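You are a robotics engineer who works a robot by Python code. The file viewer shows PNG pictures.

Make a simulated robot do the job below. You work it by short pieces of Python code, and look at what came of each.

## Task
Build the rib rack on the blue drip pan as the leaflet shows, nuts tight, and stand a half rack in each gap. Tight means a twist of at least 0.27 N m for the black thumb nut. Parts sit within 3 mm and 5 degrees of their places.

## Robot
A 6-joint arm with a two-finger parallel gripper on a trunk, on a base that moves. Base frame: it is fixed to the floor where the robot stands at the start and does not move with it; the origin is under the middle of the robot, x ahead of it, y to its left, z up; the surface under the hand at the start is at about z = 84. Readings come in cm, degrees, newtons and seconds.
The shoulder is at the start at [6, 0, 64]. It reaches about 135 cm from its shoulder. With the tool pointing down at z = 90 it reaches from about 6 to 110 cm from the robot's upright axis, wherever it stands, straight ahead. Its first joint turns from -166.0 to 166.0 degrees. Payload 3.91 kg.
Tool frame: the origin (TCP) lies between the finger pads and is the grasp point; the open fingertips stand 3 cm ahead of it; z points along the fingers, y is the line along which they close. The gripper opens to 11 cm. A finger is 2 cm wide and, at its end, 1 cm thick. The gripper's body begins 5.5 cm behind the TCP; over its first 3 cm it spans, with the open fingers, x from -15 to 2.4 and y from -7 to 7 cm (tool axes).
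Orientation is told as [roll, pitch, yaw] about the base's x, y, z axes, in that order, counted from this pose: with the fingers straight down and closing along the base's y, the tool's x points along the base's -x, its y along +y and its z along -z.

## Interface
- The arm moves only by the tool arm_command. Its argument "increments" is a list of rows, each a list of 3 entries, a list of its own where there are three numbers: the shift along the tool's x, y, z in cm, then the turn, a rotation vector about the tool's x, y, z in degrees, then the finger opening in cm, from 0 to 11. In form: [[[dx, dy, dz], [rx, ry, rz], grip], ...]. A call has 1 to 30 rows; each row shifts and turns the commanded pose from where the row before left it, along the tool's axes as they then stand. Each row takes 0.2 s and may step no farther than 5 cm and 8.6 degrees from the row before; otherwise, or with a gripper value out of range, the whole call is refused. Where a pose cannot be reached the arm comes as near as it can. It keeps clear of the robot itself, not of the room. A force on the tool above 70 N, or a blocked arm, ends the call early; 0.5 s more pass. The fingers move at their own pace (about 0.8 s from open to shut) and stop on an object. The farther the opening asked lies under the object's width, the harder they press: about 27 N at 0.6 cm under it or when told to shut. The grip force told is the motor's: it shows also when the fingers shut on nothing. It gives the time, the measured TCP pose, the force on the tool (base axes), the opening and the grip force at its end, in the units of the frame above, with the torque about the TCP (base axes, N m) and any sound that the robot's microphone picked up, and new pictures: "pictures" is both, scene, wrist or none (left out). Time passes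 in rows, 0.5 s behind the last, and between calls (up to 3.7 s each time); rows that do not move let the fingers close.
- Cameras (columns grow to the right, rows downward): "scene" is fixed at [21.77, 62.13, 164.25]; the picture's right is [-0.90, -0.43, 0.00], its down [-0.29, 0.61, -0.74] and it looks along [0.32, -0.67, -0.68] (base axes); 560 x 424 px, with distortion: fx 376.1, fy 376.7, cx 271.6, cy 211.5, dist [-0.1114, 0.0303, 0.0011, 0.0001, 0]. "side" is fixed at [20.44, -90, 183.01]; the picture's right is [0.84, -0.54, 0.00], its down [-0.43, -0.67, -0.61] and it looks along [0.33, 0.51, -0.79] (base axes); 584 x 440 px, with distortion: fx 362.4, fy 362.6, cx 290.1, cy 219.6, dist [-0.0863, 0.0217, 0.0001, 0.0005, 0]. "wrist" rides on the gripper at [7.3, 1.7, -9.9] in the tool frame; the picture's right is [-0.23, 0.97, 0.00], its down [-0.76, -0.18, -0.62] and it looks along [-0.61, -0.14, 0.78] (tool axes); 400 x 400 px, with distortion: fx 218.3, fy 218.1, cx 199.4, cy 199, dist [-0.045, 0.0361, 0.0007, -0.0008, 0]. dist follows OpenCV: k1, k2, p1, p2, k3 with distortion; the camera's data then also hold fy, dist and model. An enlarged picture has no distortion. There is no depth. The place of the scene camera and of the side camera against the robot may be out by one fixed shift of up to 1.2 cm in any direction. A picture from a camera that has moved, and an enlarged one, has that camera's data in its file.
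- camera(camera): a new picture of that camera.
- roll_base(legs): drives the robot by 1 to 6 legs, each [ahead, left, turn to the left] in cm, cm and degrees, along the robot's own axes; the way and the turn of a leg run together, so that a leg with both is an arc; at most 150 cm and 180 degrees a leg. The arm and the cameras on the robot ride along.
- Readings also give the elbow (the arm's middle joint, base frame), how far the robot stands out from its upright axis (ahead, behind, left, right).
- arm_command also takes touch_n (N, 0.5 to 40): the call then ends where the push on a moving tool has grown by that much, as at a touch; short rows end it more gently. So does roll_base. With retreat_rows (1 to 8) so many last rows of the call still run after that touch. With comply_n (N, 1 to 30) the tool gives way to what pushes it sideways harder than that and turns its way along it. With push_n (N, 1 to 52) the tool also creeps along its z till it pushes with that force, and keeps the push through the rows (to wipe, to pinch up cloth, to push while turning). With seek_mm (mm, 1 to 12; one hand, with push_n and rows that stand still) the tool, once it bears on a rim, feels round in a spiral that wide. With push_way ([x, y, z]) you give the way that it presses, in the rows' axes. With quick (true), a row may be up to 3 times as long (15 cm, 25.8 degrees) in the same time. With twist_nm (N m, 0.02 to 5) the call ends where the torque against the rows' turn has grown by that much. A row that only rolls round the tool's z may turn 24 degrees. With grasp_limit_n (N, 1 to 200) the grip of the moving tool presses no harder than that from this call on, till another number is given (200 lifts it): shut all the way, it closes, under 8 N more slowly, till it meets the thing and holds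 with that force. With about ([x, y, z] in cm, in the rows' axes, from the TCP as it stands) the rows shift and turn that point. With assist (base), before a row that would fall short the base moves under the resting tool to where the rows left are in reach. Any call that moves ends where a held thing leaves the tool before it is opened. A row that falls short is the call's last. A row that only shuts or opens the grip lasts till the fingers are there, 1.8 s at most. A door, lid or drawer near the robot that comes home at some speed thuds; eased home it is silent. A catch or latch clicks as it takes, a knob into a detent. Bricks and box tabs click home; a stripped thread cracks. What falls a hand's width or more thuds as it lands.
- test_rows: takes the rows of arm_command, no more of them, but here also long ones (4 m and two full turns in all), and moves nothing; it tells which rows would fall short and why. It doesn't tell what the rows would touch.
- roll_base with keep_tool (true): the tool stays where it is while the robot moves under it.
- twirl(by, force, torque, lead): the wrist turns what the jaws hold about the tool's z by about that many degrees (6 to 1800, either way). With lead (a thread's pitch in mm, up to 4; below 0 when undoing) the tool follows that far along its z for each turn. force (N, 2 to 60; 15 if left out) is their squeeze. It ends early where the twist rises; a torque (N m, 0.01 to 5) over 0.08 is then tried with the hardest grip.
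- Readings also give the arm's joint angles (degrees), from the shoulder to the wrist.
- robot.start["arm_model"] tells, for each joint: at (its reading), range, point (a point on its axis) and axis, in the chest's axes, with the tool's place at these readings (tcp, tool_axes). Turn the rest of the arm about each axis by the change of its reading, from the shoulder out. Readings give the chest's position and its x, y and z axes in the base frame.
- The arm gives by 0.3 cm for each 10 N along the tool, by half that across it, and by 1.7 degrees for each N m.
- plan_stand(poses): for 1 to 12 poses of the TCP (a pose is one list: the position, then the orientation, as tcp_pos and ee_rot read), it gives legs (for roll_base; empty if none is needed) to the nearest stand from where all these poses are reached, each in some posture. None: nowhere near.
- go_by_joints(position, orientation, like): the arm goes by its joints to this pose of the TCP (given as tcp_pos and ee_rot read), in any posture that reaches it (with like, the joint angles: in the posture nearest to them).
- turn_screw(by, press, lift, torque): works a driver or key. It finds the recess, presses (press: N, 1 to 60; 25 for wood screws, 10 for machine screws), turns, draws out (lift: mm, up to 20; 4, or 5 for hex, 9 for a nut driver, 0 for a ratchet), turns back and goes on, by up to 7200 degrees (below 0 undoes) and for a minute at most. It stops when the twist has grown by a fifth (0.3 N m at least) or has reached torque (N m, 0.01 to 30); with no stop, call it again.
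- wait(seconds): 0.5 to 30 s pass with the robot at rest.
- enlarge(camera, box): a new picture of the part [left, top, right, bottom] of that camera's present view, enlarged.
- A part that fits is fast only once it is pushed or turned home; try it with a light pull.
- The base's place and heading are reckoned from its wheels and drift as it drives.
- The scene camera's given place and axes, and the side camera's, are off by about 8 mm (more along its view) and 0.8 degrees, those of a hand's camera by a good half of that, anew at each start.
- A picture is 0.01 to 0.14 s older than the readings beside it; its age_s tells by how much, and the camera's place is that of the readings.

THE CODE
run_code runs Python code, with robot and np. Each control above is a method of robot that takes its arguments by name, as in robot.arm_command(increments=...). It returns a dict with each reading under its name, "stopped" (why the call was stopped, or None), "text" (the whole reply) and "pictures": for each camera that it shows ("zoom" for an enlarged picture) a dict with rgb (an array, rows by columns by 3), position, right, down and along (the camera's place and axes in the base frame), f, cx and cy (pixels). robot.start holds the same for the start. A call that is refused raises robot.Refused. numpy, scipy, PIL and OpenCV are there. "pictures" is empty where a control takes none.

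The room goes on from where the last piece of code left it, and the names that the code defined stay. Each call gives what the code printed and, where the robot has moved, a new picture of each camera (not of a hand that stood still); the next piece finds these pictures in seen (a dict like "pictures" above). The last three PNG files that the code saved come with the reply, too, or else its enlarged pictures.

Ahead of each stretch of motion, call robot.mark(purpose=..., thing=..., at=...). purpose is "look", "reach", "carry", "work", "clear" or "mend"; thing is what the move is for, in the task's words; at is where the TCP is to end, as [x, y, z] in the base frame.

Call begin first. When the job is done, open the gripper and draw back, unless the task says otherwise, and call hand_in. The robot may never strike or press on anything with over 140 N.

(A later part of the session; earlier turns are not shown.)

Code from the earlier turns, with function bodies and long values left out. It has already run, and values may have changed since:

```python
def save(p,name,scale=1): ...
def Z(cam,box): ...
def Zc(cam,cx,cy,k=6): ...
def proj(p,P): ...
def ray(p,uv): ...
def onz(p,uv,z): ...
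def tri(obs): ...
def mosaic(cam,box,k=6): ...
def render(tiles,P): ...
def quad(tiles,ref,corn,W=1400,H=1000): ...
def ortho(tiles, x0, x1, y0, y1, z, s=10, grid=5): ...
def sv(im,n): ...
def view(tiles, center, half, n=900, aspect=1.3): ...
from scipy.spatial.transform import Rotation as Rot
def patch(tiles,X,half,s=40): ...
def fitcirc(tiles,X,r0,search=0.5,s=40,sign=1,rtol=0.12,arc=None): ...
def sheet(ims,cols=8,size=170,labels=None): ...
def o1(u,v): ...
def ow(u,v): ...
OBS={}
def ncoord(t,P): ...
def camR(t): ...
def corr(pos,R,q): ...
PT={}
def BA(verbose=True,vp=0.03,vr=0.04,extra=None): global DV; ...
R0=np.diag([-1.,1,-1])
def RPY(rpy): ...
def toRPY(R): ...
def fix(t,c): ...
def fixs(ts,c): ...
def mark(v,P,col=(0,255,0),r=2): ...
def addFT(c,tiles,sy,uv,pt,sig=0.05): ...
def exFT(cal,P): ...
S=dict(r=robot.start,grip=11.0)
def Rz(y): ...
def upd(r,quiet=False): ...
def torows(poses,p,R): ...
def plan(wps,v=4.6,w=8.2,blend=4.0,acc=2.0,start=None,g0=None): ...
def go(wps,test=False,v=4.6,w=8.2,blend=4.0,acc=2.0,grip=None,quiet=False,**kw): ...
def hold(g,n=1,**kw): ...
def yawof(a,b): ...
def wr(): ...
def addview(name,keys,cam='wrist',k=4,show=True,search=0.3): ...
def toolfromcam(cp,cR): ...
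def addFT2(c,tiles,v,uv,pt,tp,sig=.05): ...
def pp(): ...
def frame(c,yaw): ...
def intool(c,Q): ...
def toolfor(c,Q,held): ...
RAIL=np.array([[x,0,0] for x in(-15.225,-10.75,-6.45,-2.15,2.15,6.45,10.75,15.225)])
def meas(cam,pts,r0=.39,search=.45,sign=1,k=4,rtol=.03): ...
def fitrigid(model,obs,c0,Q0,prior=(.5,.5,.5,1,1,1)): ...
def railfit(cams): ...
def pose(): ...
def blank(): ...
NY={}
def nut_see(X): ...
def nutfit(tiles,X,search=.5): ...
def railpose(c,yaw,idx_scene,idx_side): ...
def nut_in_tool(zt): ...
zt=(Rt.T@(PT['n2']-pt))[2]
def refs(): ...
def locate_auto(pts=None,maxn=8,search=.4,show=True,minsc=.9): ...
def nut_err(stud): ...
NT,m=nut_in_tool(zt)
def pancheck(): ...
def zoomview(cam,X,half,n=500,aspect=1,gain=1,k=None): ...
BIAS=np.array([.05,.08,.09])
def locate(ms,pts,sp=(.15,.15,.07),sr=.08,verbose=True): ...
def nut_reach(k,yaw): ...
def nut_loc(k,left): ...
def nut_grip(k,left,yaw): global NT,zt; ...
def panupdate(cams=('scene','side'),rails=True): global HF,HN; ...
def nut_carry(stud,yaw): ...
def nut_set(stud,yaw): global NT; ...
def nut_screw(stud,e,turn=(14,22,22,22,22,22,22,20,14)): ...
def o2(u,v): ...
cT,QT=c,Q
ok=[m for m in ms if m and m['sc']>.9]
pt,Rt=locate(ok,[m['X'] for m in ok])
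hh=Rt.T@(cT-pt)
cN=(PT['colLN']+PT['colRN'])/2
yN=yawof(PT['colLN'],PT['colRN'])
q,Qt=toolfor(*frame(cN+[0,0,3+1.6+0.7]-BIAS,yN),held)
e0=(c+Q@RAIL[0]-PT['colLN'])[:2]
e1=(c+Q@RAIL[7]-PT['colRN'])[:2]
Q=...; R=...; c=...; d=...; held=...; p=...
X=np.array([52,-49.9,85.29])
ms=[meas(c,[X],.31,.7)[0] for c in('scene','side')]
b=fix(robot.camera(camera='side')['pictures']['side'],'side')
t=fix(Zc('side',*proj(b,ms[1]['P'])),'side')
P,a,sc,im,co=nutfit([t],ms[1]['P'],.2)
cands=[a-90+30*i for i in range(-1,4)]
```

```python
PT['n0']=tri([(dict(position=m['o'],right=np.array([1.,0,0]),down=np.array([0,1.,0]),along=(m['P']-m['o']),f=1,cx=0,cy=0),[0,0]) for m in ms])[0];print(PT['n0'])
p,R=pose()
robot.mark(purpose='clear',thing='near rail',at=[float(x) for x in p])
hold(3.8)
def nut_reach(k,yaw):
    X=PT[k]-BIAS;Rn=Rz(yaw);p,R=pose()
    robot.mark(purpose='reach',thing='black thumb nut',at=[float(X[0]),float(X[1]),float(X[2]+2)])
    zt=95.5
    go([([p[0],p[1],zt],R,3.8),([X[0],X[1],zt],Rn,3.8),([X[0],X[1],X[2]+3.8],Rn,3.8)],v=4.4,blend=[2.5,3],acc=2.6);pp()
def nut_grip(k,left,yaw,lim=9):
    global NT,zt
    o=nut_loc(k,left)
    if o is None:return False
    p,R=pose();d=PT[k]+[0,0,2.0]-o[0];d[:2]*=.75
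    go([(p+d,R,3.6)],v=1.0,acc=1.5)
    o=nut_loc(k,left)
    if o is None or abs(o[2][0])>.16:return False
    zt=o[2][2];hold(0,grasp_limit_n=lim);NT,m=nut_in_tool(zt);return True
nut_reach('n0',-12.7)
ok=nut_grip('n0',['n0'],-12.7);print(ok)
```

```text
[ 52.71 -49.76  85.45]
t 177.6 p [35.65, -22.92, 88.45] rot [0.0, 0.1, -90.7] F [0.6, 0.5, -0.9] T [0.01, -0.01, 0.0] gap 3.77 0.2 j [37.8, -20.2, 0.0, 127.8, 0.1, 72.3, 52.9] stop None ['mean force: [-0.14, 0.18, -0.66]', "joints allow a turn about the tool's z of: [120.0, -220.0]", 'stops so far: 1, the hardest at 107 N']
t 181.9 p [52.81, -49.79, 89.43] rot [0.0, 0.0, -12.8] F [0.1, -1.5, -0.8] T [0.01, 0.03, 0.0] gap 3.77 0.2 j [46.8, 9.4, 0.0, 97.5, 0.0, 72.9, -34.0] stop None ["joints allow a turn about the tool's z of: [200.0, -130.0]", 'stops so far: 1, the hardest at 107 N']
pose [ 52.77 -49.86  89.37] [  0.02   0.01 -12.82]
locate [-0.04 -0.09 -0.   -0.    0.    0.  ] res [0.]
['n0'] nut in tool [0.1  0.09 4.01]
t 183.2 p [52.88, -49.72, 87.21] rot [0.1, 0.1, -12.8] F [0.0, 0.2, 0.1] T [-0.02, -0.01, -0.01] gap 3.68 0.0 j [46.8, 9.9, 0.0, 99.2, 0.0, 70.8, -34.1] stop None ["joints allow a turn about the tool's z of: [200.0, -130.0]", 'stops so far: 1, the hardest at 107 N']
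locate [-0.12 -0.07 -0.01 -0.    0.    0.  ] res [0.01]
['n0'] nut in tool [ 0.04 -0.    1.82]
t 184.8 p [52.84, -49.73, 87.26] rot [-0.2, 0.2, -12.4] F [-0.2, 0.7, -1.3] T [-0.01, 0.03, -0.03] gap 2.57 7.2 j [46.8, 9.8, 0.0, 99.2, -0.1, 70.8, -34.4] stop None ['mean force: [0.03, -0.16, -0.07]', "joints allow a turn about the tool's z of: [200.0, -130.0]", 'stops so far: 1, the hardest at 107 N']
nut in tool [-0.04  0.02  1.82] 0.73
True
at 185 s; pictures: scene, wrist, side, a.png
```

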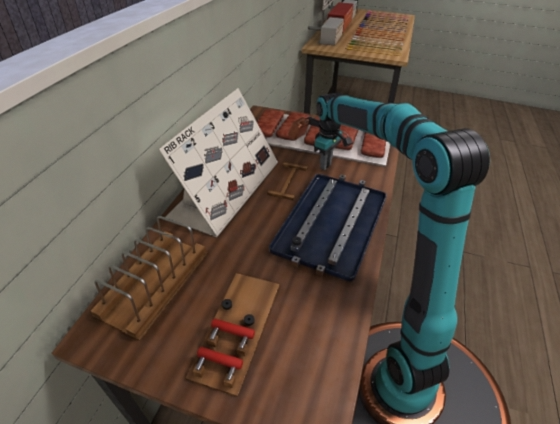

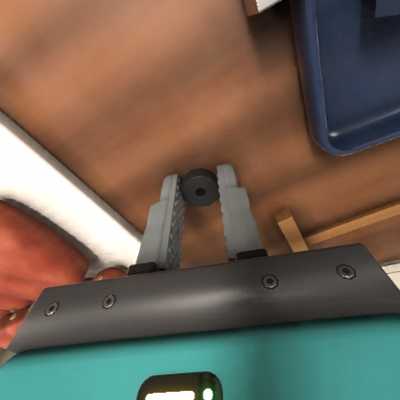

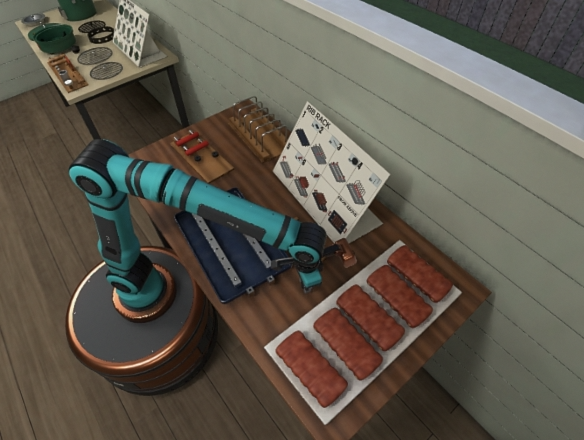

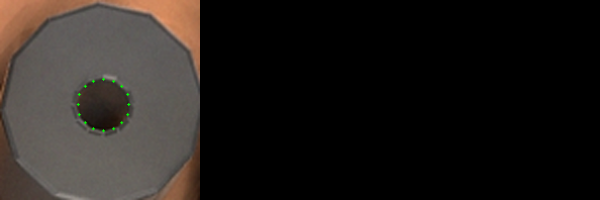

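```python
panupdate()
nut_carry('colRN',-5)
NT,m=nut_in_tool(zt);e=nut_err('colRN')
```

```text
pan moved [0. 0. 0.] 6 0.015272245691285491
res [0.02 0.   0.01 0.   0.02 0.01 0.   0.01 0.01 0.01]
10 [ 35.7  -22.6   87.11] [ -0.     0.   -90.71]
res [0.   0.01 0.01 0.02 0.01 0.01]
6 [ 46.8  -22.75  87.12] [  0.    -0.   -90.46]
t 187.5 p [35.36, -38.01, 92.35] rot [0.1, -0.2, -5.2] F [0.9, 0.1, -0.6] T [-0.02, 0.0, 0.02] gap 2.57 8.0 j [52.4, -10.4, 0.0, 115.8, 0.3, 74.3, -47.3] stop None ["joints allow a turn about the tool's z of: [220.0, -120.0]", 'stops so far: 1, the hardest at 107 N']
pose [ 35.39 -38.02  92.32] [ 0.11 -0.18 -5.17]
nut in tool [-0.04  0.02  1.82] 0.88
locate [-0.07  0.    0.07 -0.   -0.01  0.02] res [0.   0.   0.02 0.   0.01 0.01 0.  ]
nut bottom - stud tip [-0.16 -0.07  0.6 ] tool [ 35.37 -37.94  92.48] [ 0.11 -0.19 -5.15]
at 187 s; pictures: scene, wrist, side, a.png
```

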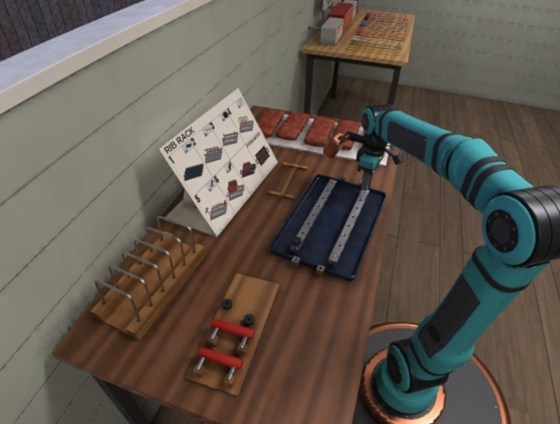

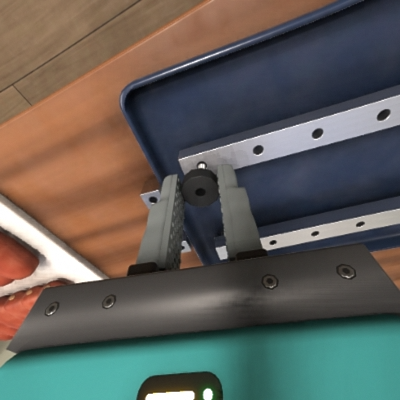

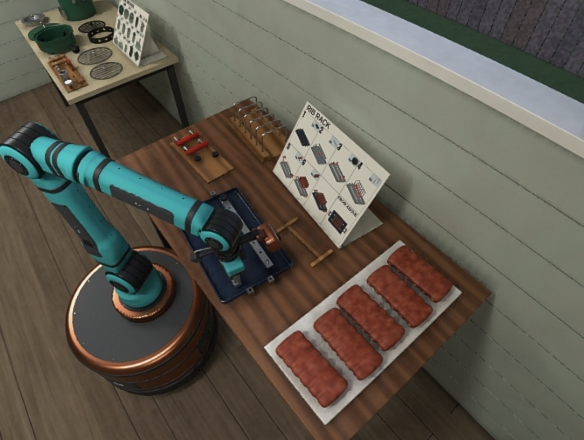

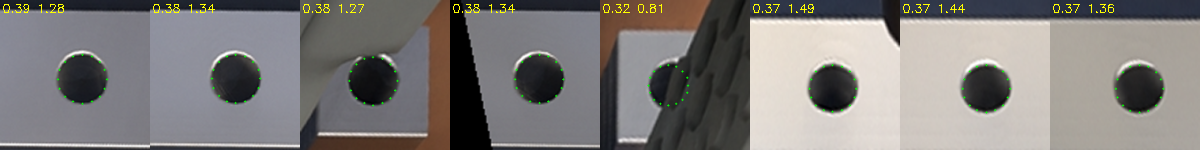

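```python
p,R=pose();d=np.r_[-e[:2]*.7,-(e[2]-.2)]
go([(p+d,R,0)],v=.25,acc=1);e=nut_err('colRN')
if np.linalg.norm(e[:2])<.12:
    p,R=pose();d=np.r_[-e[:2]*.5,0]
    go([(p+d+[0,0,-max(e[2],.1)],R,0),(p+d+[0,0,-e[2]-1.2],R,0)],v=.15,acc=1,blend=0,touch_n=3.5)
    NT,m=nut_in_tool(zt);e=nut_err('colRN')
```

```text
t 188.4 p [35.57, -37.85, 91.95] rot [0.0, -0.2, -5.2] F [-1.0, 0.3, 0.1] T [-0.03, -0.01, 0.01] gap 2.57 7.4 j [52.2, -10.3, 0.0, 116.2, 0.2, 73.9, -47.1] stop None ["joints allow a turn about the tool's z of: [220.0, -120.0]", 'stops so far: 1, the hardest at 107 N']
locate [-0.1   0.02  0.04 -0.    0.    0.01] res [0.   0.01 0.01 0.01 0.   0.  ]
nut bottom - stud tip [0.   0.07 0.16] tool [ 35.53 -37.79  92.04] [ 0.03 -0.24 -5.15]
t 190.9 p [35.57, -37.94, 90.88] rot [0.0, -0.1, -5.2] F [-1.9, -0.2, 1.6] T [0.01, 0.03, -0.01] gap 2.57 7.9 j [52.2, -10.1, 0.0, 117.2, 0.2, 72.7, -47.1] stop stopped in row 10: the force on the tool changed by as much as was asked; the commanded pose now lies on the row's line, as far along as the tool got ["joints allow a turn about the tool's z of: [220.0, -120.0]", 'stops so far: 1, the hardest at 107 N', "stopped in row 10: the force on the tool changed by as much as was asked; the commanded pose now lies on the row's line, as far along as the tool got"]
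nut in tool [-0.05  0.02  1.82] 0.76
locate [-0.08  0.03 -0.    0.    0.    0.  ] res [0. 0.]
nut bottom - stud tip [-0.04  0.03 -0.95] tool [ 35.5  -37.82  90.93] [ 0.02 -0.1  -5.09]
at 191 s; pictures: scene, wrist, side, a.png
```

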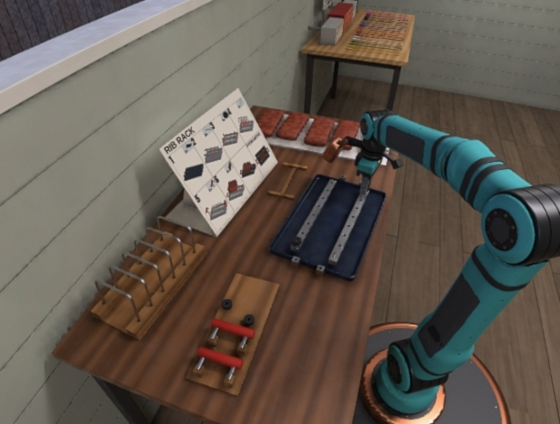

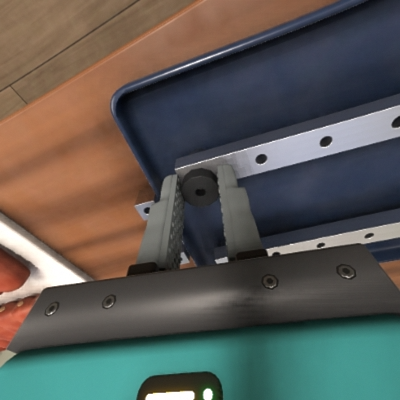

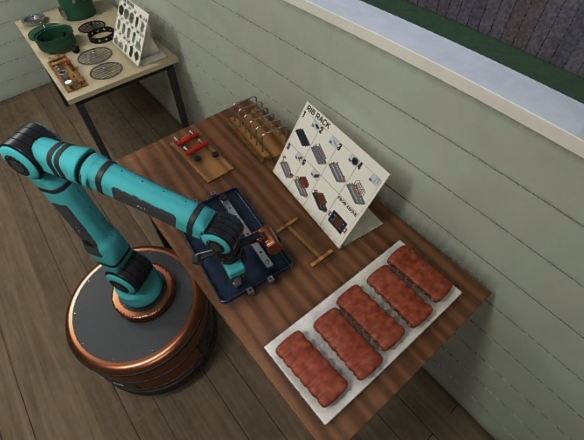

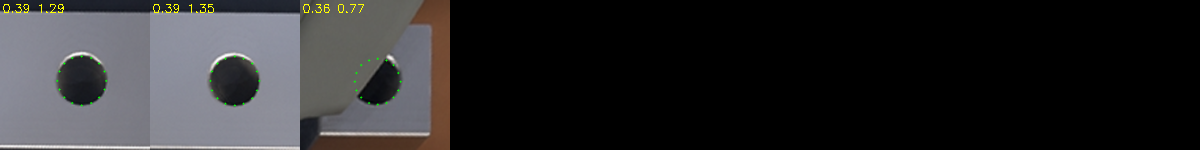

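```python
def nut_screw(a1=(6,10,14,18,20,20,16),a2=(16,24,24,22,12)):
    p,R=pose()
    robot.mark(purpose='work',thing='screw the thumb nut tight',at=[float(p[0]),float(p[1]),float(p[2]-.45)])
    r=upd(robot.arm_command(increments=[[[0,0,0],[0,0,float(a)],0] for a in a1],push_n=2.5,twist_nm=.25))
    if r['stopped']: print('CHECK');return False
    r=upd(robot.arm_command(increments=[[[0,0,0],[0,0,float(a)],0] for a in a2],push_n=2.5,twist_nm=.25,grasp_limit_n=200))
    p2,_=pose();print('sank',p[2]-p2[2])
    if r['stopped']: print('CHECK');return False
    for i in range(3):
        r=robot.twirl(by=1800,force=15,torque=0.38,lead=1.0);upd(r);S['grip']=r['finger_gap']
        if r['stopped']:break
    pp();pancheck();return True
nut_screw()
```

```text
t 193.0 p [35.54, -37.87, 90.91] rot [0.6, 0.0, -109.2] F [3.7, 1.6, 3.6] T [0.01, -0.07, 0.04] gap 2.57 7.5 j [52.3, -10.2, 0.0, 117.3, 0.5, 72.4, 56.9] stop None ["joints allow a turn about the tool's z of: [110.0, -230.0]", 'stops so far: 1, the hardest at 107 N']
t 194.7 p [35.68, -37.8, 90.72] rot [0.4, 0.4, 152.6] F [3.1, -1.6, 2.0] T [-0.33, 0.15, 0.02] gap 2.49 26.0 j [52.0, -10.2, 0.0, 117.3, -0.1, 72.2, 155.4] stop None ["joints allow a turn about the tool's z of: [10.0, -320.0]", 'stops so far: 1, the hardest at 107 N']
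sank 0.14121635054550552
t 259.5 p [35.83, -37.86, 90.65] rot [-0.1, -0.2, 161.0] F [-0.6, -0.9, 0.3] T [-0.01, 0.01, -0.01] gap 3.91 0.1 j [52.1, -9.9, 0.0, 117.2, 0.1, 72.7, 146.9] stop None ['mean force: [-0.34, 0.34, 0.02]', 'stops so far: 1, the hardest at 107 N', 'fingers rolled: 1070.0', 'strokes: 7']
t 290.4 p [35.48, -37.91, 90.53] rot [0.2, -0.1, -14.2] F [-0.6, -0.5, 0.2] T [0.03, 0.01, 0.0] gap 3.97 0.0 j [52.3, -10.0, 0.0, 117.5, 0.3, 72.5, -38.2] stop the twist at the wrist rose to the torque asked for ['mean force: [0.16, 0.28, 0.07]', 'stops so far: 1, the hardest at 107 N', 'fingers rolled: 234.0', 'strokes: 4', 'stopped: the twist at the wrist rose to the torque asked for']
pose [ 35.46 -37.92  90.52] [  0.2   -0.11 -14.13]
scene [('lugLF', [0.01, 0.04]), ('lugLN', [0.02, 0.04]), ('lugRF', [-0.01, 0.04])]
side [('lugLF', [0.02, 0.04]), ('lugLN', [0.01, 0.04]), ('lugRF', [-0.01, 0.03]), ('lugRN', [-0.0, 0.03])]
at 290 s; pictures: scene, wrist, side, a.png
```

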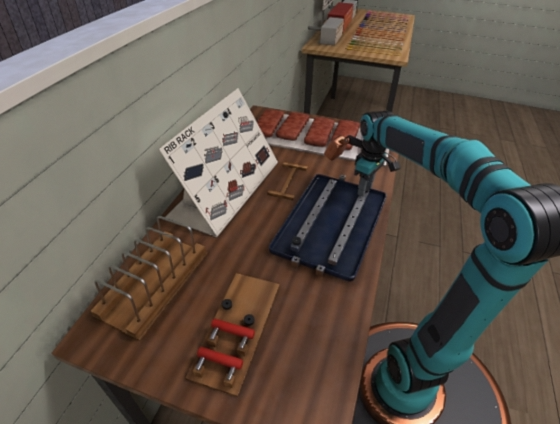

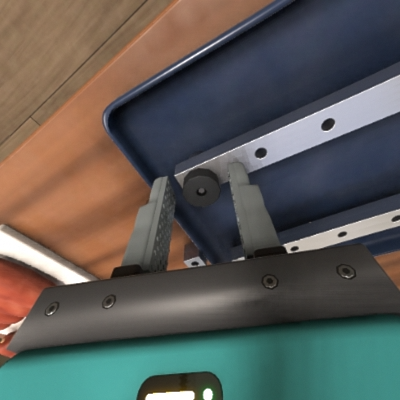

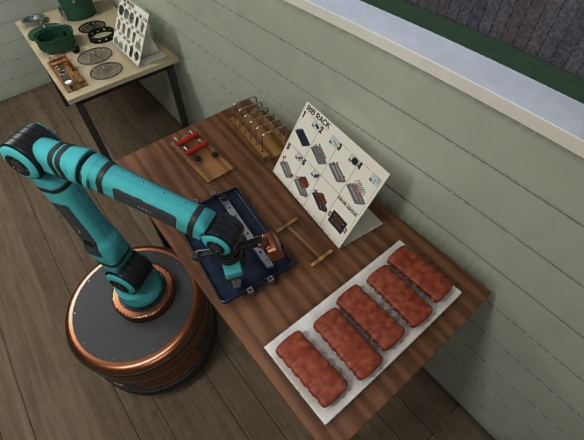

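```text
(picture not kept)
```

```python
for k in('n1','n3'):print(k,[np.round((m['P']-m['X'])[:2],2) for m in[meas(c,[PT[k]],.31,.5)[0] for c in('scene','side')]])
nut_reach('n3',-78.3)
ok=nut_grip('n3',['n1','n3'],-78.3);print(ok)
if ok:
    panupdate()
    X=PT['colRN']+[0,0,3.15];print('nut RN',X,[(m['P'],round(m['sc'],2)) for m in[meas(c,[X],.31,.3)[0] for c in('scene','side')]])
    nut_carry('colLN',0)
    NT,m=nut_in_tool(zt);e=nut_err('colLN')
```

```text
n1 [array([-0.01, -0.  ]), array([-0.01,  0.  ])]
n3 [array([-0.01, -0.01]), array([-0.02, -0.  ])]
t 295.2 p [48.18, 18.82, 89.72] rot [-0.3, 0.0, -78.1] F [0.0, -1.0, -0.4] T [-0.02, 0.01, 0.02] gap 3.81 0.0 j [-24.0, -11.6, 0.0, 119.7, -0.1, 71.9, 102.1] stop None ["joints allow a turn about the tool's z of: [70.0, -270.0]", 'stops so far: 1, the hardest at 107 N']
pose [48.21 18.8  89.62] [ -0.18   0.01 -78.08]
locate [ 0.13  0.03  0.03 -0.   -0.01  0.  ] res [0.01 0.01]
['n1', 'n3'] nut in tool [-0.01 -0.31  3.48]
t 296.2 p [48.05, 18.8, 88.46] rot [-0.2, -0.1, -78.2] F [-0.4, 0.8, 0.1] T [0.04, 0.0, 0.02] gap 3.6 0.1 j [-24.1, -11.3, 0.0, 121.0, -0.1, 70.4, 102.3] stop None ["joints allow a turn about the tool's z of: [70.0, -270.0]", 'stops so far: 1, the hardest at 107 N']
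locate [ 0.08  0.08 -0.05  0.    0.   -0.  ] res [0.01 0.02]
['n1', 'n3'] nut in tool [-0.08 -0.17  2.13]
t 297.6 p [48.09, 18.79, 88.43] rot [-0.3, -0.2, -78.2] F [0.0, 0.4, 0.7] T [0.03, 0.02, -0.01] gap 2.44 7.8 j [-24.1, -11.3, 0.0, 121.0, -0.1, 70.4, 102.3] stop None ['mean force: [-0.6, 0.08, 0.06]', "joints allow a turn about the tool's z of: [70.0, -270.0]", 'stops so far: 1, the hardest at 107 N']
nut in tool [-0.07 -0.    2.13] 0.9
True
pan moved [ 0.    0.04 -0.03] 7 0.019092951700265814
res [0.   0.02 0.01 0.01 0.01 0.01 0.01]
7 [ 35.7  -22.56  87.11] [ -0.     0.   -90.76]
res [0.   0.01 0.03 0.   0.01 0.02 0.01 0.01]
8 [ 46.79 -22.71  87.12] [  0.     0.   -90.42]
nut RN [ 35.59 -37.8   88.67] [(array([ 35.45, -37.9 ,  88.67]), np.float64(0.74)), (array([ 35.58, -37.85,  88.67]), np.float64(0.83))]
t 301.1 p [35.46, -7.5, 92.48] rot [0.1, -0.3, -0.3] F [0.3, -0.3, 0.2] T [0.0, 0.01, -0.02] gap 2.44 7.2 j [14.6, -28.9, 0.0, 129.0, 0.2, 79.6, -14.4] stop None ["joints allow a turn about the tool's z of: [180.0, -150.0]", 'stops so far: 1, the hardest at 107 N']
pose [35.35 -7.59 92.47] [ 0.17 -0.31 -0.19]
nut in tool [-0.06  0.    2.13] 0.89
locate [-0.07  0.05  0.06  0.02 -0.01  0.01] res [0.02 0.   0.01 0.   0.02 0.01]
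nut bottom - stud tip [-0.48 -0.09  0.43] tool [35.33 -7.46 92.62] [ 0.18 -0.32 -0.18]
at 301 s; pictures: scene, wrist, side, a.png
```

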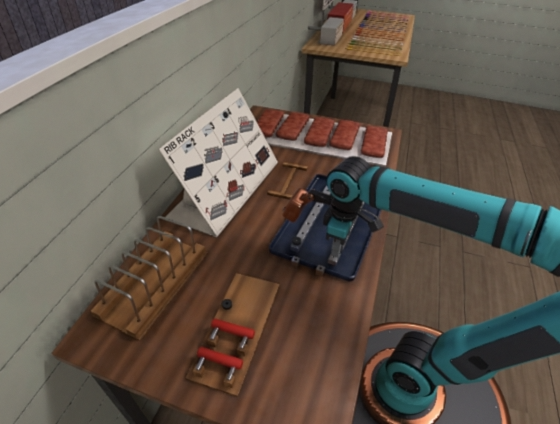

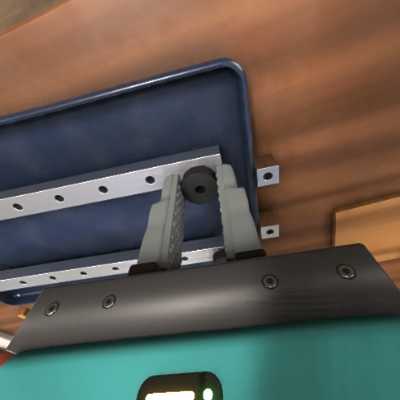

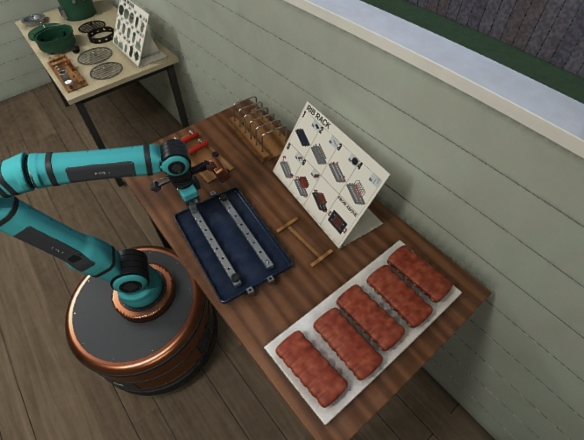

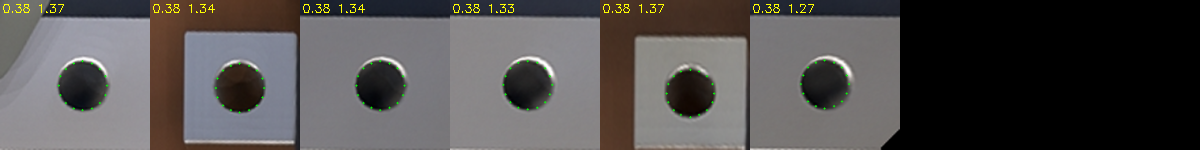

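```python
def nut_on(stud,e):
    global NT
    for i in range(3):
        if np.linalg.norm(e[:2])<.09 and e[2]<.45:break
        p,R=pose();n=np.linalg.norm(e[:2]);g=.72 if n>.2 else .6
        d=np.r_[-e[:2]*g,-(e[2]-(.27 if n>.25 else .2))]
        go([(p+d,R,0)],v=.25,acc=1);e=nut_err(stud)
    if np.linalg.norm(e[:2])<.12:
        p,R=pose();d=np.r_[-e[:2]*.5,0]
        go([(p+d+[0,0,-max(e[2],.1)],R,0),(p+d+[0,0,-e[2]-1.25],R,0)],v=.15,acc=1,blend=0,touch_n=3.5)
        NT,m=nut_in_tool(zt);e=nut_err(stud)
    return e
e=nut_on('colLN',e)
```

```text
t 302.2 p [35.78, -7.31, 92.36] rot [0.1, -0.3, -0.3] F [0.7, -0.1, 0.0] T [-0.03, -0.03, 0.03] gap 2.44 6.7 j [14.0, -28.5, 0.0, 128.9, 0.2, 79.1, -13.8] stop None ["joints allow a turn about the tool's z of: [180.0, -150.0]", 'stops so far: 1, the hardest at 107 N']
locate [-0.01 -0.03  0.04  0.01 -0.01  0.01] res [0.01 0.01 0.   0.01 0.02]
nut bottom - stud tip [-0.02  0.11  0.28] tool [35.78 -7.26 92.47] [ 0.11 -0.35 -0.24]
t 302.8 p [35.75, -7.37, 92.38] rot [0.1, -0.3, -0.4] F [0.4, 0.6, 0.3] T [-0.02, -0.01, -0.02] gap 2.44 7.7 j [14.2, -28.5, 0.0, 129.0, 0.2, 79.1, -14.0] stop None ["joints allow a turn about the tool's z of: [180.0, -150.0]", 'stops so far: 1, the hardest at 107 N']
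locate [ 0.01 -0.    0.06 -0.01 -0.    0.02] res [0.01 0.02 0.01 0.   0.01]
nut bottom - stud tip [-0.07  0.04  0.22] tool [35.74 -7.33 92.42] [ 0.11 -0.37 -0.31]
t 304.7 p [35.81, -7.52, 91.86] rot [0.1, -0.3, -0.4] F [-0.6, 0.0, -0.1] T [-0.01, -0.01, -0.01] gap 2.44 7.3 j [14.3, -28.4, 0.0, 129.4, 0.2, 78.6, -14.1] stop stopped in row 7: the force on the tool changed by as much as was asked; the commanded pose now lies on the row's line, as far along as the tool got ["joints allow a turn about the tool's z of: [180.0, -150.0]", 'stops so far: 1, the hardest at 107 N', "stopped in row 7: the force on the tool changed by as much as was asked; the commanded pose now lies on the row's line, as far along as the tool got"]
nut in tool [-0.06  0.    2.13] 0.78
locate [-0.05  0.03  0.06  0.   -0.01  0.02] res [0.02 0.   0.01 0.   0.02]
nut bottom - stud tip [-0.   -0.03 -0.23] tool [35.8  -7.4  91.96] [ 0.11 -0.38 -0.29]
at 305 s; pictures: scene, wrist, side, a.png
```

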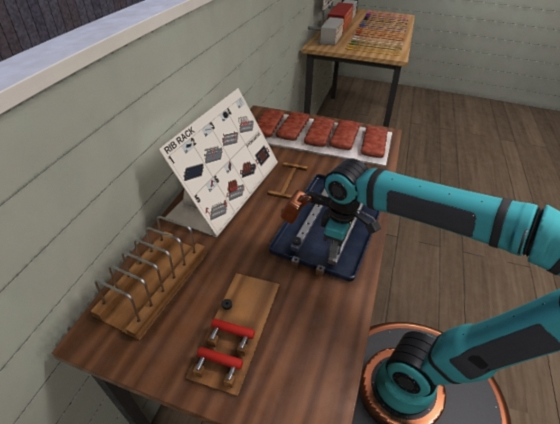

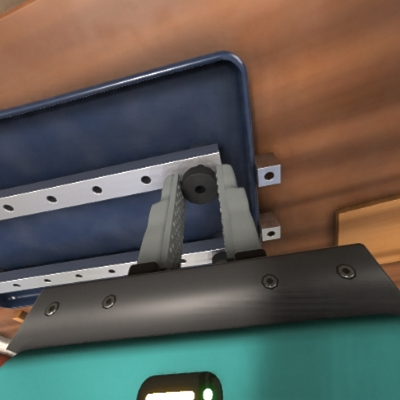

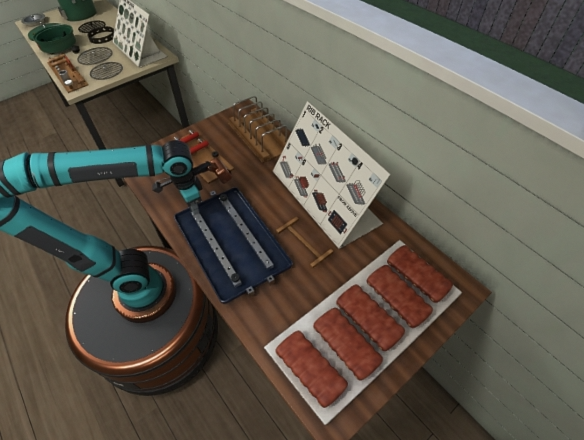

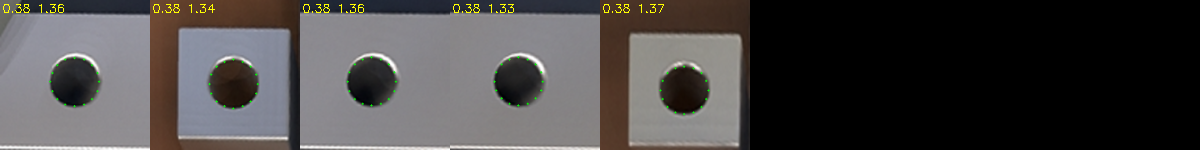

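```python
p,R=pose();d=np.array([-.04,.02,0])
go([(p+d+[0,0,-.05],R,0),(p+d+[0,0,-1.05],R,0)],v=.12,acc=1,blend=0,touch_n=4)
NT,m=nut_in_tool(zt);e=nut_err('colLN')
```

```text
t 307.0 p [35.76, -7.54, 90.91] rot [0.1, -0.4, -0.4] F [1.5, 0.5, -0.2] T [0.04, 0.0, -0.05] gap 2.43 7.4 j [14.3, -28.3, 0.0, 130.2, 0.3, 77.6, -14.1] stop stopped in row 9: the force on the tool changed by as much as was asked; the commanded pose now lies on the row's line, as far along as the tool got ["joints allow a turn about the tool's z of: [180.0, -150.0]", 'stops so far: 1, the hardest at 107 N', "stopped in row 9: the force on the tool changed by as much as was asked; the commanded pose now lies on the row's line, as far along as the tool got"]
nut in tool [-0.06  0.01  2.13] 0.78
locate [ 0.05  0.08  0.11  0.01 -0.02  0.01] res [0.01 0.   0.01 0.   0.03]
nut bottom - stud tip [ 0.06 -0.   -1.08] tool [35.86 -7.38 91.12] [ 0.15 -0.38 -0.32]
at 307 s; pictures: scene, wrist, side, a.png
```

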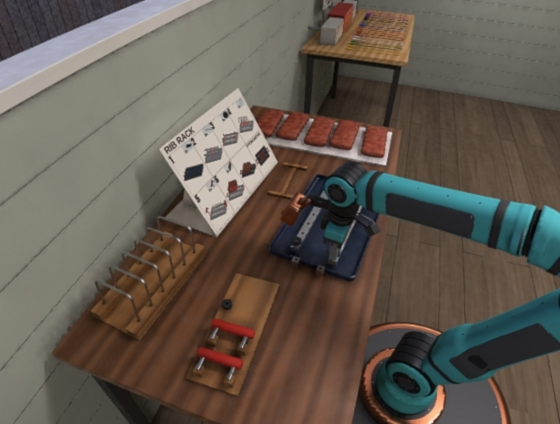

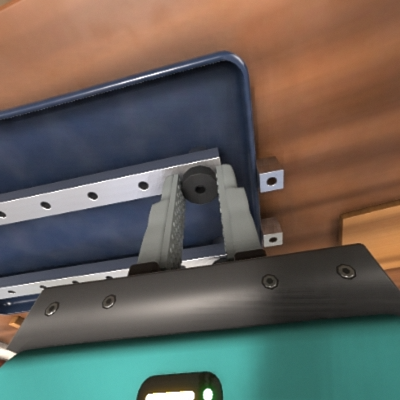

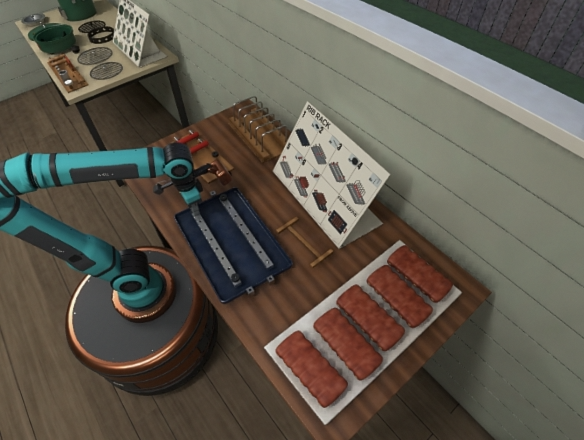

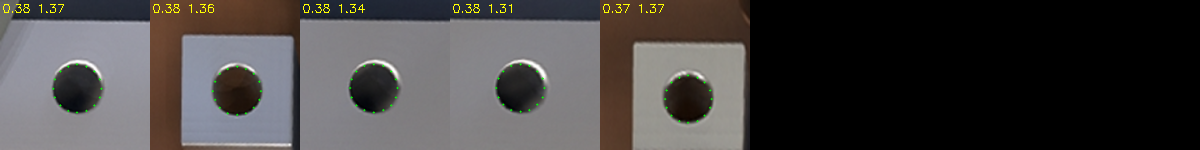

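```python
nut_screw((6,10,14,18,20,16),(16,24,22,18,10))
```

```text
t 308.9 p [35.76, -7.55, 90.88] rot [0.2, -0.1, -84.4] F [-1.9, -0.4, 2.0] T [-0.02, -0.04, 0.04] gap 2.41 7.8 j [14.2, -28.1, 0.0, 130.1, 0.0, 77.8, 70.2] stop None ["joints allow a turn about the tool's z of: [100.0, -240.0]", 'stops so far: 1, the hardest at 107 N']
t 310.5 p [35.72, -7.53, 90.86] rot [0.0, 0.3, -174.2] F [-2.1, 1.0, 2.7] T [-0.13, 0.06, 0.01] gap 2.36 26.3 j [14.1, -28.2, 0.0, 130.2, 0.0, 77.6, 160.0] stop None ["joints allow a turn about the tool's z of: [10.0, -330.0]", 'stops so far: 1, the hardest at 107 N']
sank 0.011089945420920344
t 375.9 p [35.87, -7.43, 90.79] rot [0.3, 0.7, -165.0] F [0.0, -0.1, -0.2] T [0.0, -0.02, -0.02] gap 3.74 0.0 j [14.2, -28.3, 0.0, 130.5, 0.2, 77.0, 150.8] stop None ['mean force: [-0.37, 0.06, -0.14]', 'stops so far: 1, the hardest at 107 N', 'fingers rolled: 1070.0', 'strokes: 7']
t 412.9 p [35.85, -7.55, 90.75] rot [0.0, -0.3, 6.5] F [-0.2, -0.2, 0.1] T [-0.02, 0.01, -0.01] gap 3.71 0.2 j [14.2, -28.1, 0.0, 130.4, 0.0, 77.4, -20.7] stop the twist at the wrist rose to the torque asked for ['mean force: [0.22, 0.24, 0.0]', 'stops so far: 1, the hardest at 107 N', 'fingers rolled: 234.0', 'strokes: 5', 'stopped: the twist at the wrist rose to the torque asked for']
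pose [35.79 -7.56 90.73] [ 0.02 -0.24  6.52]
scene [('lugLF', [-0.03, -0.05]), ('lugLN', [-0.02, -0.05])]
side [('lugLF', [-0.03, -0.04]), ('lugRF', [0.01, -0.06]), ('lugRN', [0.03, -0.06])]
at 413 s; pictures: scene, wrist, side, a.png
```

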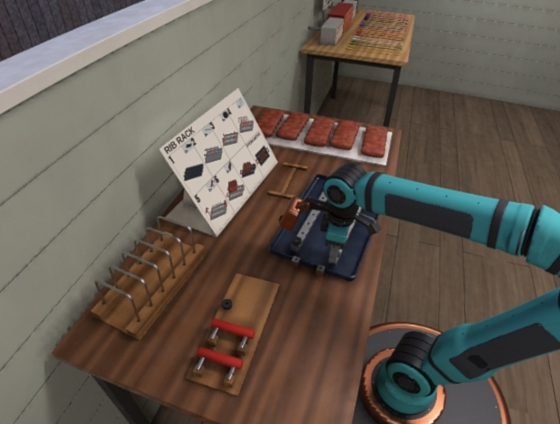

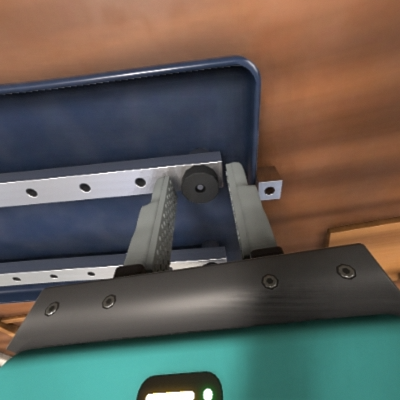

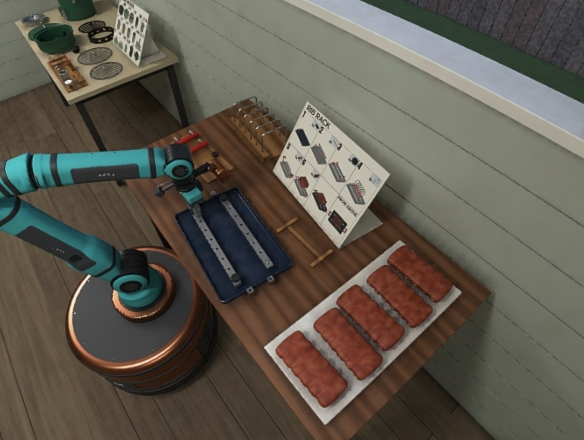

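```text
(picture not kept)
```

```python
print([np.round((m['P']-m['X'])[:2],2) for m in[meas(c,[PT['n1']],.31,.5)[0] for c in('scene','side')]])
nut_reach('n1',-85)
ok=nut_grip('n1',['n1'],-85);print(ok)
if ok:
    panupdate()
    nut_carry('colRF',-5)
    NT,m=nut_in_tool(zt);e=nut_err('colRF')
    e=nut_on('colRF',e)
```

```text
[array([-0.01, -0.  ]), array([-0.01,  0.01])]
t 416.8 p [54.98, 17.28, 90.04] rot [0.0, -0.2, -84.9] F [0.8, -0.4, 0.2] T [0.01, -0.01, -0.01] gap 3.71 0.2 j [-19.6, -6.2, 0.0, 114.4, -0.3, 71.7, 104.6] stop None ["joints allow a turn about the tool's z of: [60.0, -270.0]", 'stops so far: 1, the hardest at 107 N']
pose [54.96 17.24 90.02] [  0.06  -0.2  -84.91]
locate [ 0.04  0.01 -0.    0.   -0.    0.  ] res [0.]
['n1'] nut in tool [-0.05 -0.11  3.84]
t 418.0 p [54.82, 17.11, 88.0] rot [-0.1, -0.3, -84.9] F [0.7, -0.8, -0.5] T [-0.04, 0.0, 0.01] gap 3.65 0.0 j [-19.5, -5.7, 0.0, 116.1, -0.3, 69.6, 104.6] stop None ["joints allow a turn about the tool's z of: [60.0, -270.0]", 'stops so far: 1, the hardest at 107 N']
locate [ 0.08  0.11 -0.02  0.   -0.    0.  ] res [0.01]
['n1'] nut in tool [-0.04 -0.03  1.79]
t 419.4 p [54.86, 17.13, 88.01] rot [-0.1, -0.3, -84.9] F [-0.2, 0.4, -0.2] T [0.05, -0.02, -0.02] gap 2.46 7.1 j [-19.5, -5.7, 0.0, 116.0, -0.3, 69.7, 104.6] stop None ['mean force: [0.0, -0.02, -0.01]', "joints allow a turn about the tool's z of: [60.0, -270.0]", 'stops so far: 1, the hardest at 107 N']
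nut in tool [-0.05  0.02  1.79] 0.95
True
pan moved [-0.01 -0.05  0.05] 8 0.02385053220092459
res [0.01 0.02 0.01 0.01 0.01 0.01 0.  ]
7 [ 35.69 -22.62  87.11] [ -0.     0.   -90.71]
res [0.02 0.01 0.01 0.   0.01 0.   0.01]
7 [ 46.78 -22.77  87.13] [  0.     0.   -90.37]
t 424.4 p [46.46, -38.17, 92.24] rot [0.0, -0.3, -5.4] F [-0.7, -0.6, -0.7] T [0.0, 0.03, 0.03] gap 2.46 7.3 j [43.6, -3.1, 0.0, 109.0, 0.3, 73.8, -38.4] stop None ["joints allow a turn about the tool's z of: [210.0, -130.0]", 'stops so far: 1, the hardest at 107 N']
pose [ 46.45 -38.18  92.21] [ 0.06 -0.29 -5.31]
nut in tool [-0.04  0.03  1.79] 0.85
locate [-0.12 -0.11 -0.   -0.01  0.01  0.01] res [0.01 0.   0.01 0.  ]
nut bottom - stud tip [-0.17 -0.23  0.44] tool [ 46.37 -38.21  92.29] [ 0.05 -0.28 -5.3 ]
t 425.3 p [46.39, -37.98, 92.07] rot [0.0, -0.3, -5.4] F [-0.5, 0.3, 0.5] T [-0.02, -0.01, 0.0] gap 2.46 8.3 j [43.3, -3.3, 0.0, 109.4, 0.3, 73.6, -38.0] stop None ["joints allow a turn about the tool's z of: [210.0, -130.0]", 'stops so far: 1, the hardest at 107 N']
locate [-0.1   0.03  0.    0.    0.    0.  ] res [0.01 0.   0.01 0.   0.  ]
nut bottom - stud tip [-0.09  0.11  0.26] tool [ 46.45 -37.86  92.12] [ 0.03 -0.31 -5.28]
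t 425.8 p [46.46, -37.91, 91.88] rot [0.0, -0.3, -5.4] F [0.2, -0.5, -0.5] T [0.02, 0.04, 0.01] gap 2.46 7.5 j [43.3, -3.2, 0.0, 109.3, 0.3, 73.5, -38.1] stop None ["joints allow a turn about the tool's z of: [210.0, -130.0]", 'stops so far: 1, the hardest at 107 N']
locate [-0.07  0.02  0.09 -0.    0.01  0.01] res [0.01 0.01 0.01 0.01]
nut bottom - stud tip [-0.06  0.1   0.23] tool [ 46.48 -37.88  92.09] [ 0.08 -0.29 -5.3 ]
t 426.1 p [46.45, -37.91, 91.89] rot [0.0, -0.3, -5.4] F [0.1, -0.2, -0.8] T [0.03, 0.0, -0.03] gap 2.46 7.7 j [43.3, -3.2, 0.0, 109.3, 0.3, 73.5, -38.1] stop None ["joints allow a turn about the tool's z of: [210.0, -130.0]", 'stops so far: 1, the hardest at 107 N']
locate [-0.02 -0.02  0.07 -0.    0.01  0.01] res [0.01 0.01 0.   0.01]
nut bottom - stud tip [-0.02  0.06  0.22] tool [ 46.52 -37.91  92.07] [ 0.08 -0.29 -5.3 ]
t 428.7 p [46.68, -38.04, 90.88] rot [0.0, -0.3, -5.4] F [-2.6, -0.1, 1.6] T [0.05, 0.02, -0.03] gap 2.46 7.4 j [43.3, -2.9, 0.0, 110.2, 0.3, 72.4, -38.1] stop stopped in row 10: the force on the tool changed by as much as was asked; the commanded pose now lies on the row's line, as far along as the tool got ["joints allow a turn about the tool's z of: [210.0, -130.0]", 'stops so far: 1, the hardest at 107 N', "stopped in row 10: the force on the tool changed by as much as was asked; the commanded pose now lies on the row's line, as far along as the tool got"]
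nut in tool [-0.02  0.03  1.79] 0.74
locate [-0.21 -0.04  0.    0.01  0.   -0.02] res [0.   0.   0.01 0.01]
nut bottom - stud tip [-0.07  0.03 -0.89] tool [ 46.48 -37.95  90.96] [ 0.07 -0.3  -5.28]
at 429 s; pictures: scene, wrist, side, a.png
```

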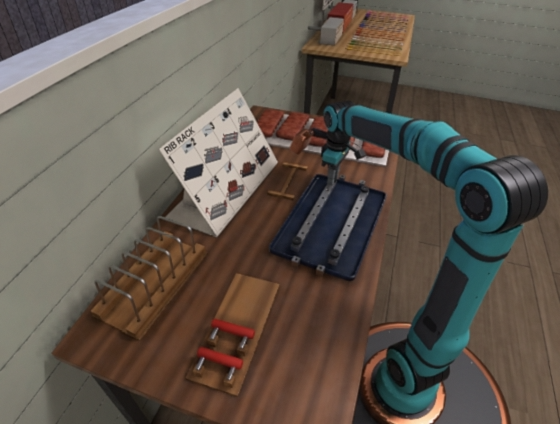

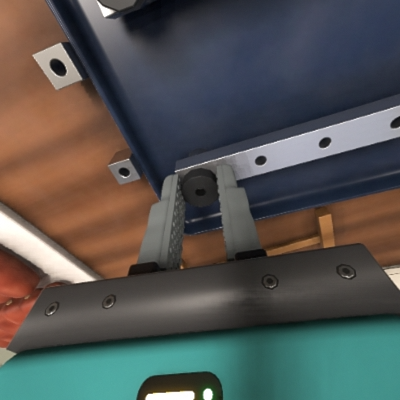

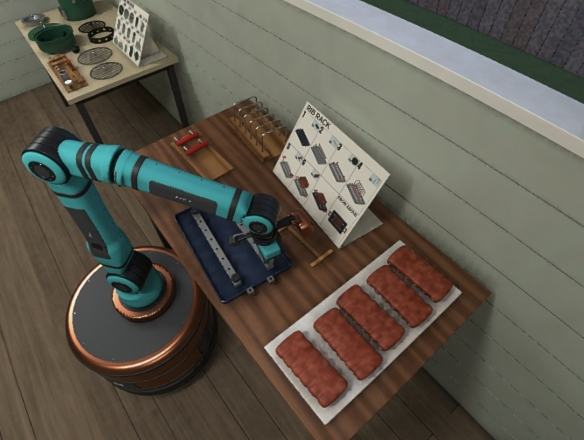

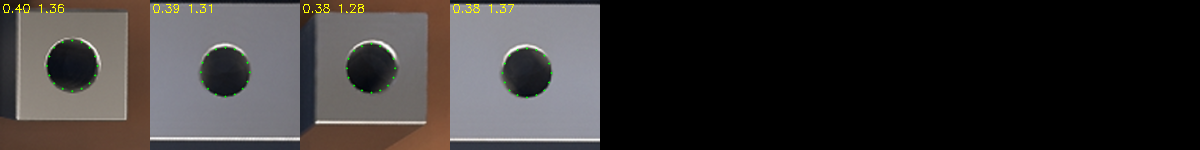

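```python
nut_screw()
```

```text
t 430.7 p [46.65, -37.93, 90.78] rot [0.6, 0.3, -109.2] F [5.4, 3.2, 3.2] T [0.08, -0.05, 0.01] gap 2.46 7.3 j [43.4, -2.9, 0.0, 110.3, 0.6, 72.1, 65.7] stop None ["joints allow a turn about the tool's z of: [100.0, -230.0]", 'stops so far: 1, the hardest at 107 N']
t 432.5 p [46.78, -38.1, 90.8] rot [0.0, 0.6, 153.1] F [6.5, 1.5, 0.6] T [-0.29, -0.15, 0.04] gap 2.36 26.1 j [43.3, -3.0, 0.0, 110.3, 0.3, 71.9, 163.7] stop None ["joints allow a turn about the tool's z of: [0.0, -330.0]", 'stops so far: 1, the hardest at 107 N']
sank 0.09638084448941697
t 497.0 p [46.62, -38.03, 90.51] rot [0.4, 0.0, 171.3] F [-0.4, 0.3, -1.3] T [0.01, 0.02, -0.02] gap 3.76 0.1 j [43.1, -2.7, 0.0, 110.5, -0.2, 71.9, 145.7] stop None ['mean force: [0.04, 0.6, -0.68]', 'stops so far: 1, the hardest at 107 N', 'fingers rolled: 1060.0', 'strokes: 7']
t 526.5 p [46.7, -38.09, 90.38] rot [-0.2, 0.6, -49.9] F [0.1, 1.0, 0.0] T [-0.01, 0.0, 0.0] gap 3.68 0.1 j [43.1, -2.4, 0.0, 110.3, -0.1, 72.6, 7.0] stop the twist at the wrist rose to the torque asked for ['mean force: [-0.59, 0.11, 0.3]', 'stops so far: 1, the hardest at 107 N', 'fingers rolled: 203.0', 'strokes: 4', 'stopped: the twist at the wrist rose to the torque asked for']
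pose [ 46.68 -38.09  90.34] [ -0.19   0.62 -49.91]
scene [('lugLF', [0.02, -0.05]), ('lugLN', [0.02, -0.05]), ('lugRF', [-0.1, -0.06]), ('lugRN', [0.02, -0.05])]
side [('lugRF', [-0.01, -0.06]), ('lugRN', [-0.0, -0.05])]
at 527 s; pictures: scene, wrist, side, a.png
```

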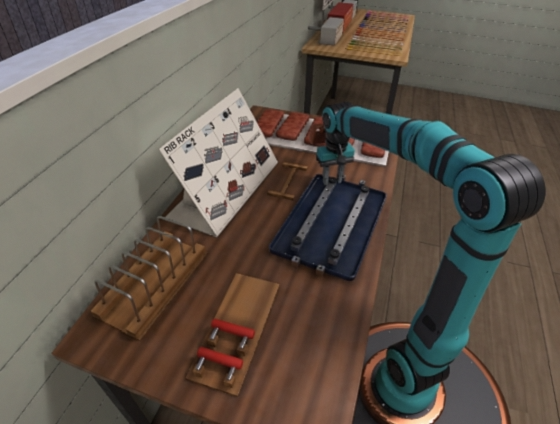

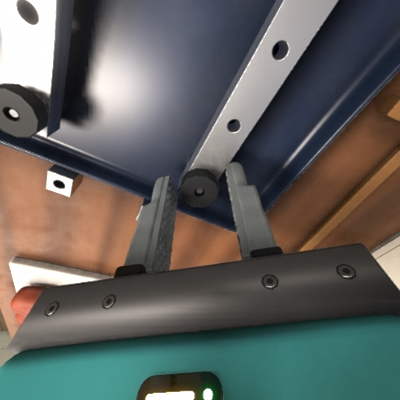

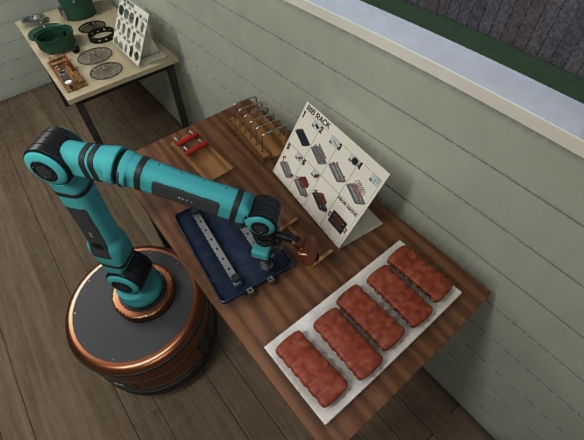

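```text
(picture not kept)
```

```python
tcH=fixs(mosaic('scene',[30,190,230,370]),'scene');tsH=fixs(mosaic('side',[200,70,310,170]),'side')
vc=view(tcH,[78,20,90],13,n=900,aspect=1.4);vs=view(tsH,[78,20,90],13,n=900,aspect=1.4)
sv(vc['rgb'],'a.png');sv(vs['rgb'],'b.png')
for k in['hsA','hsB','hsC','hsD','hsE','tbA','tbB']:print(k,PT[k])
```

```text
hsA [72.23 34.02 86.79]
hsB [69.62 33.98 86.78]
hsC [72.45  3.95 86.77]
hsD [69.64  3.95 86.77]
hsE [83.41 34.02 86.78]
tbA [ 99.63 -83.36  83.74]
tbB [86.03 45.93 83.72]
at 527 s; pictures: a.png, b.png
```

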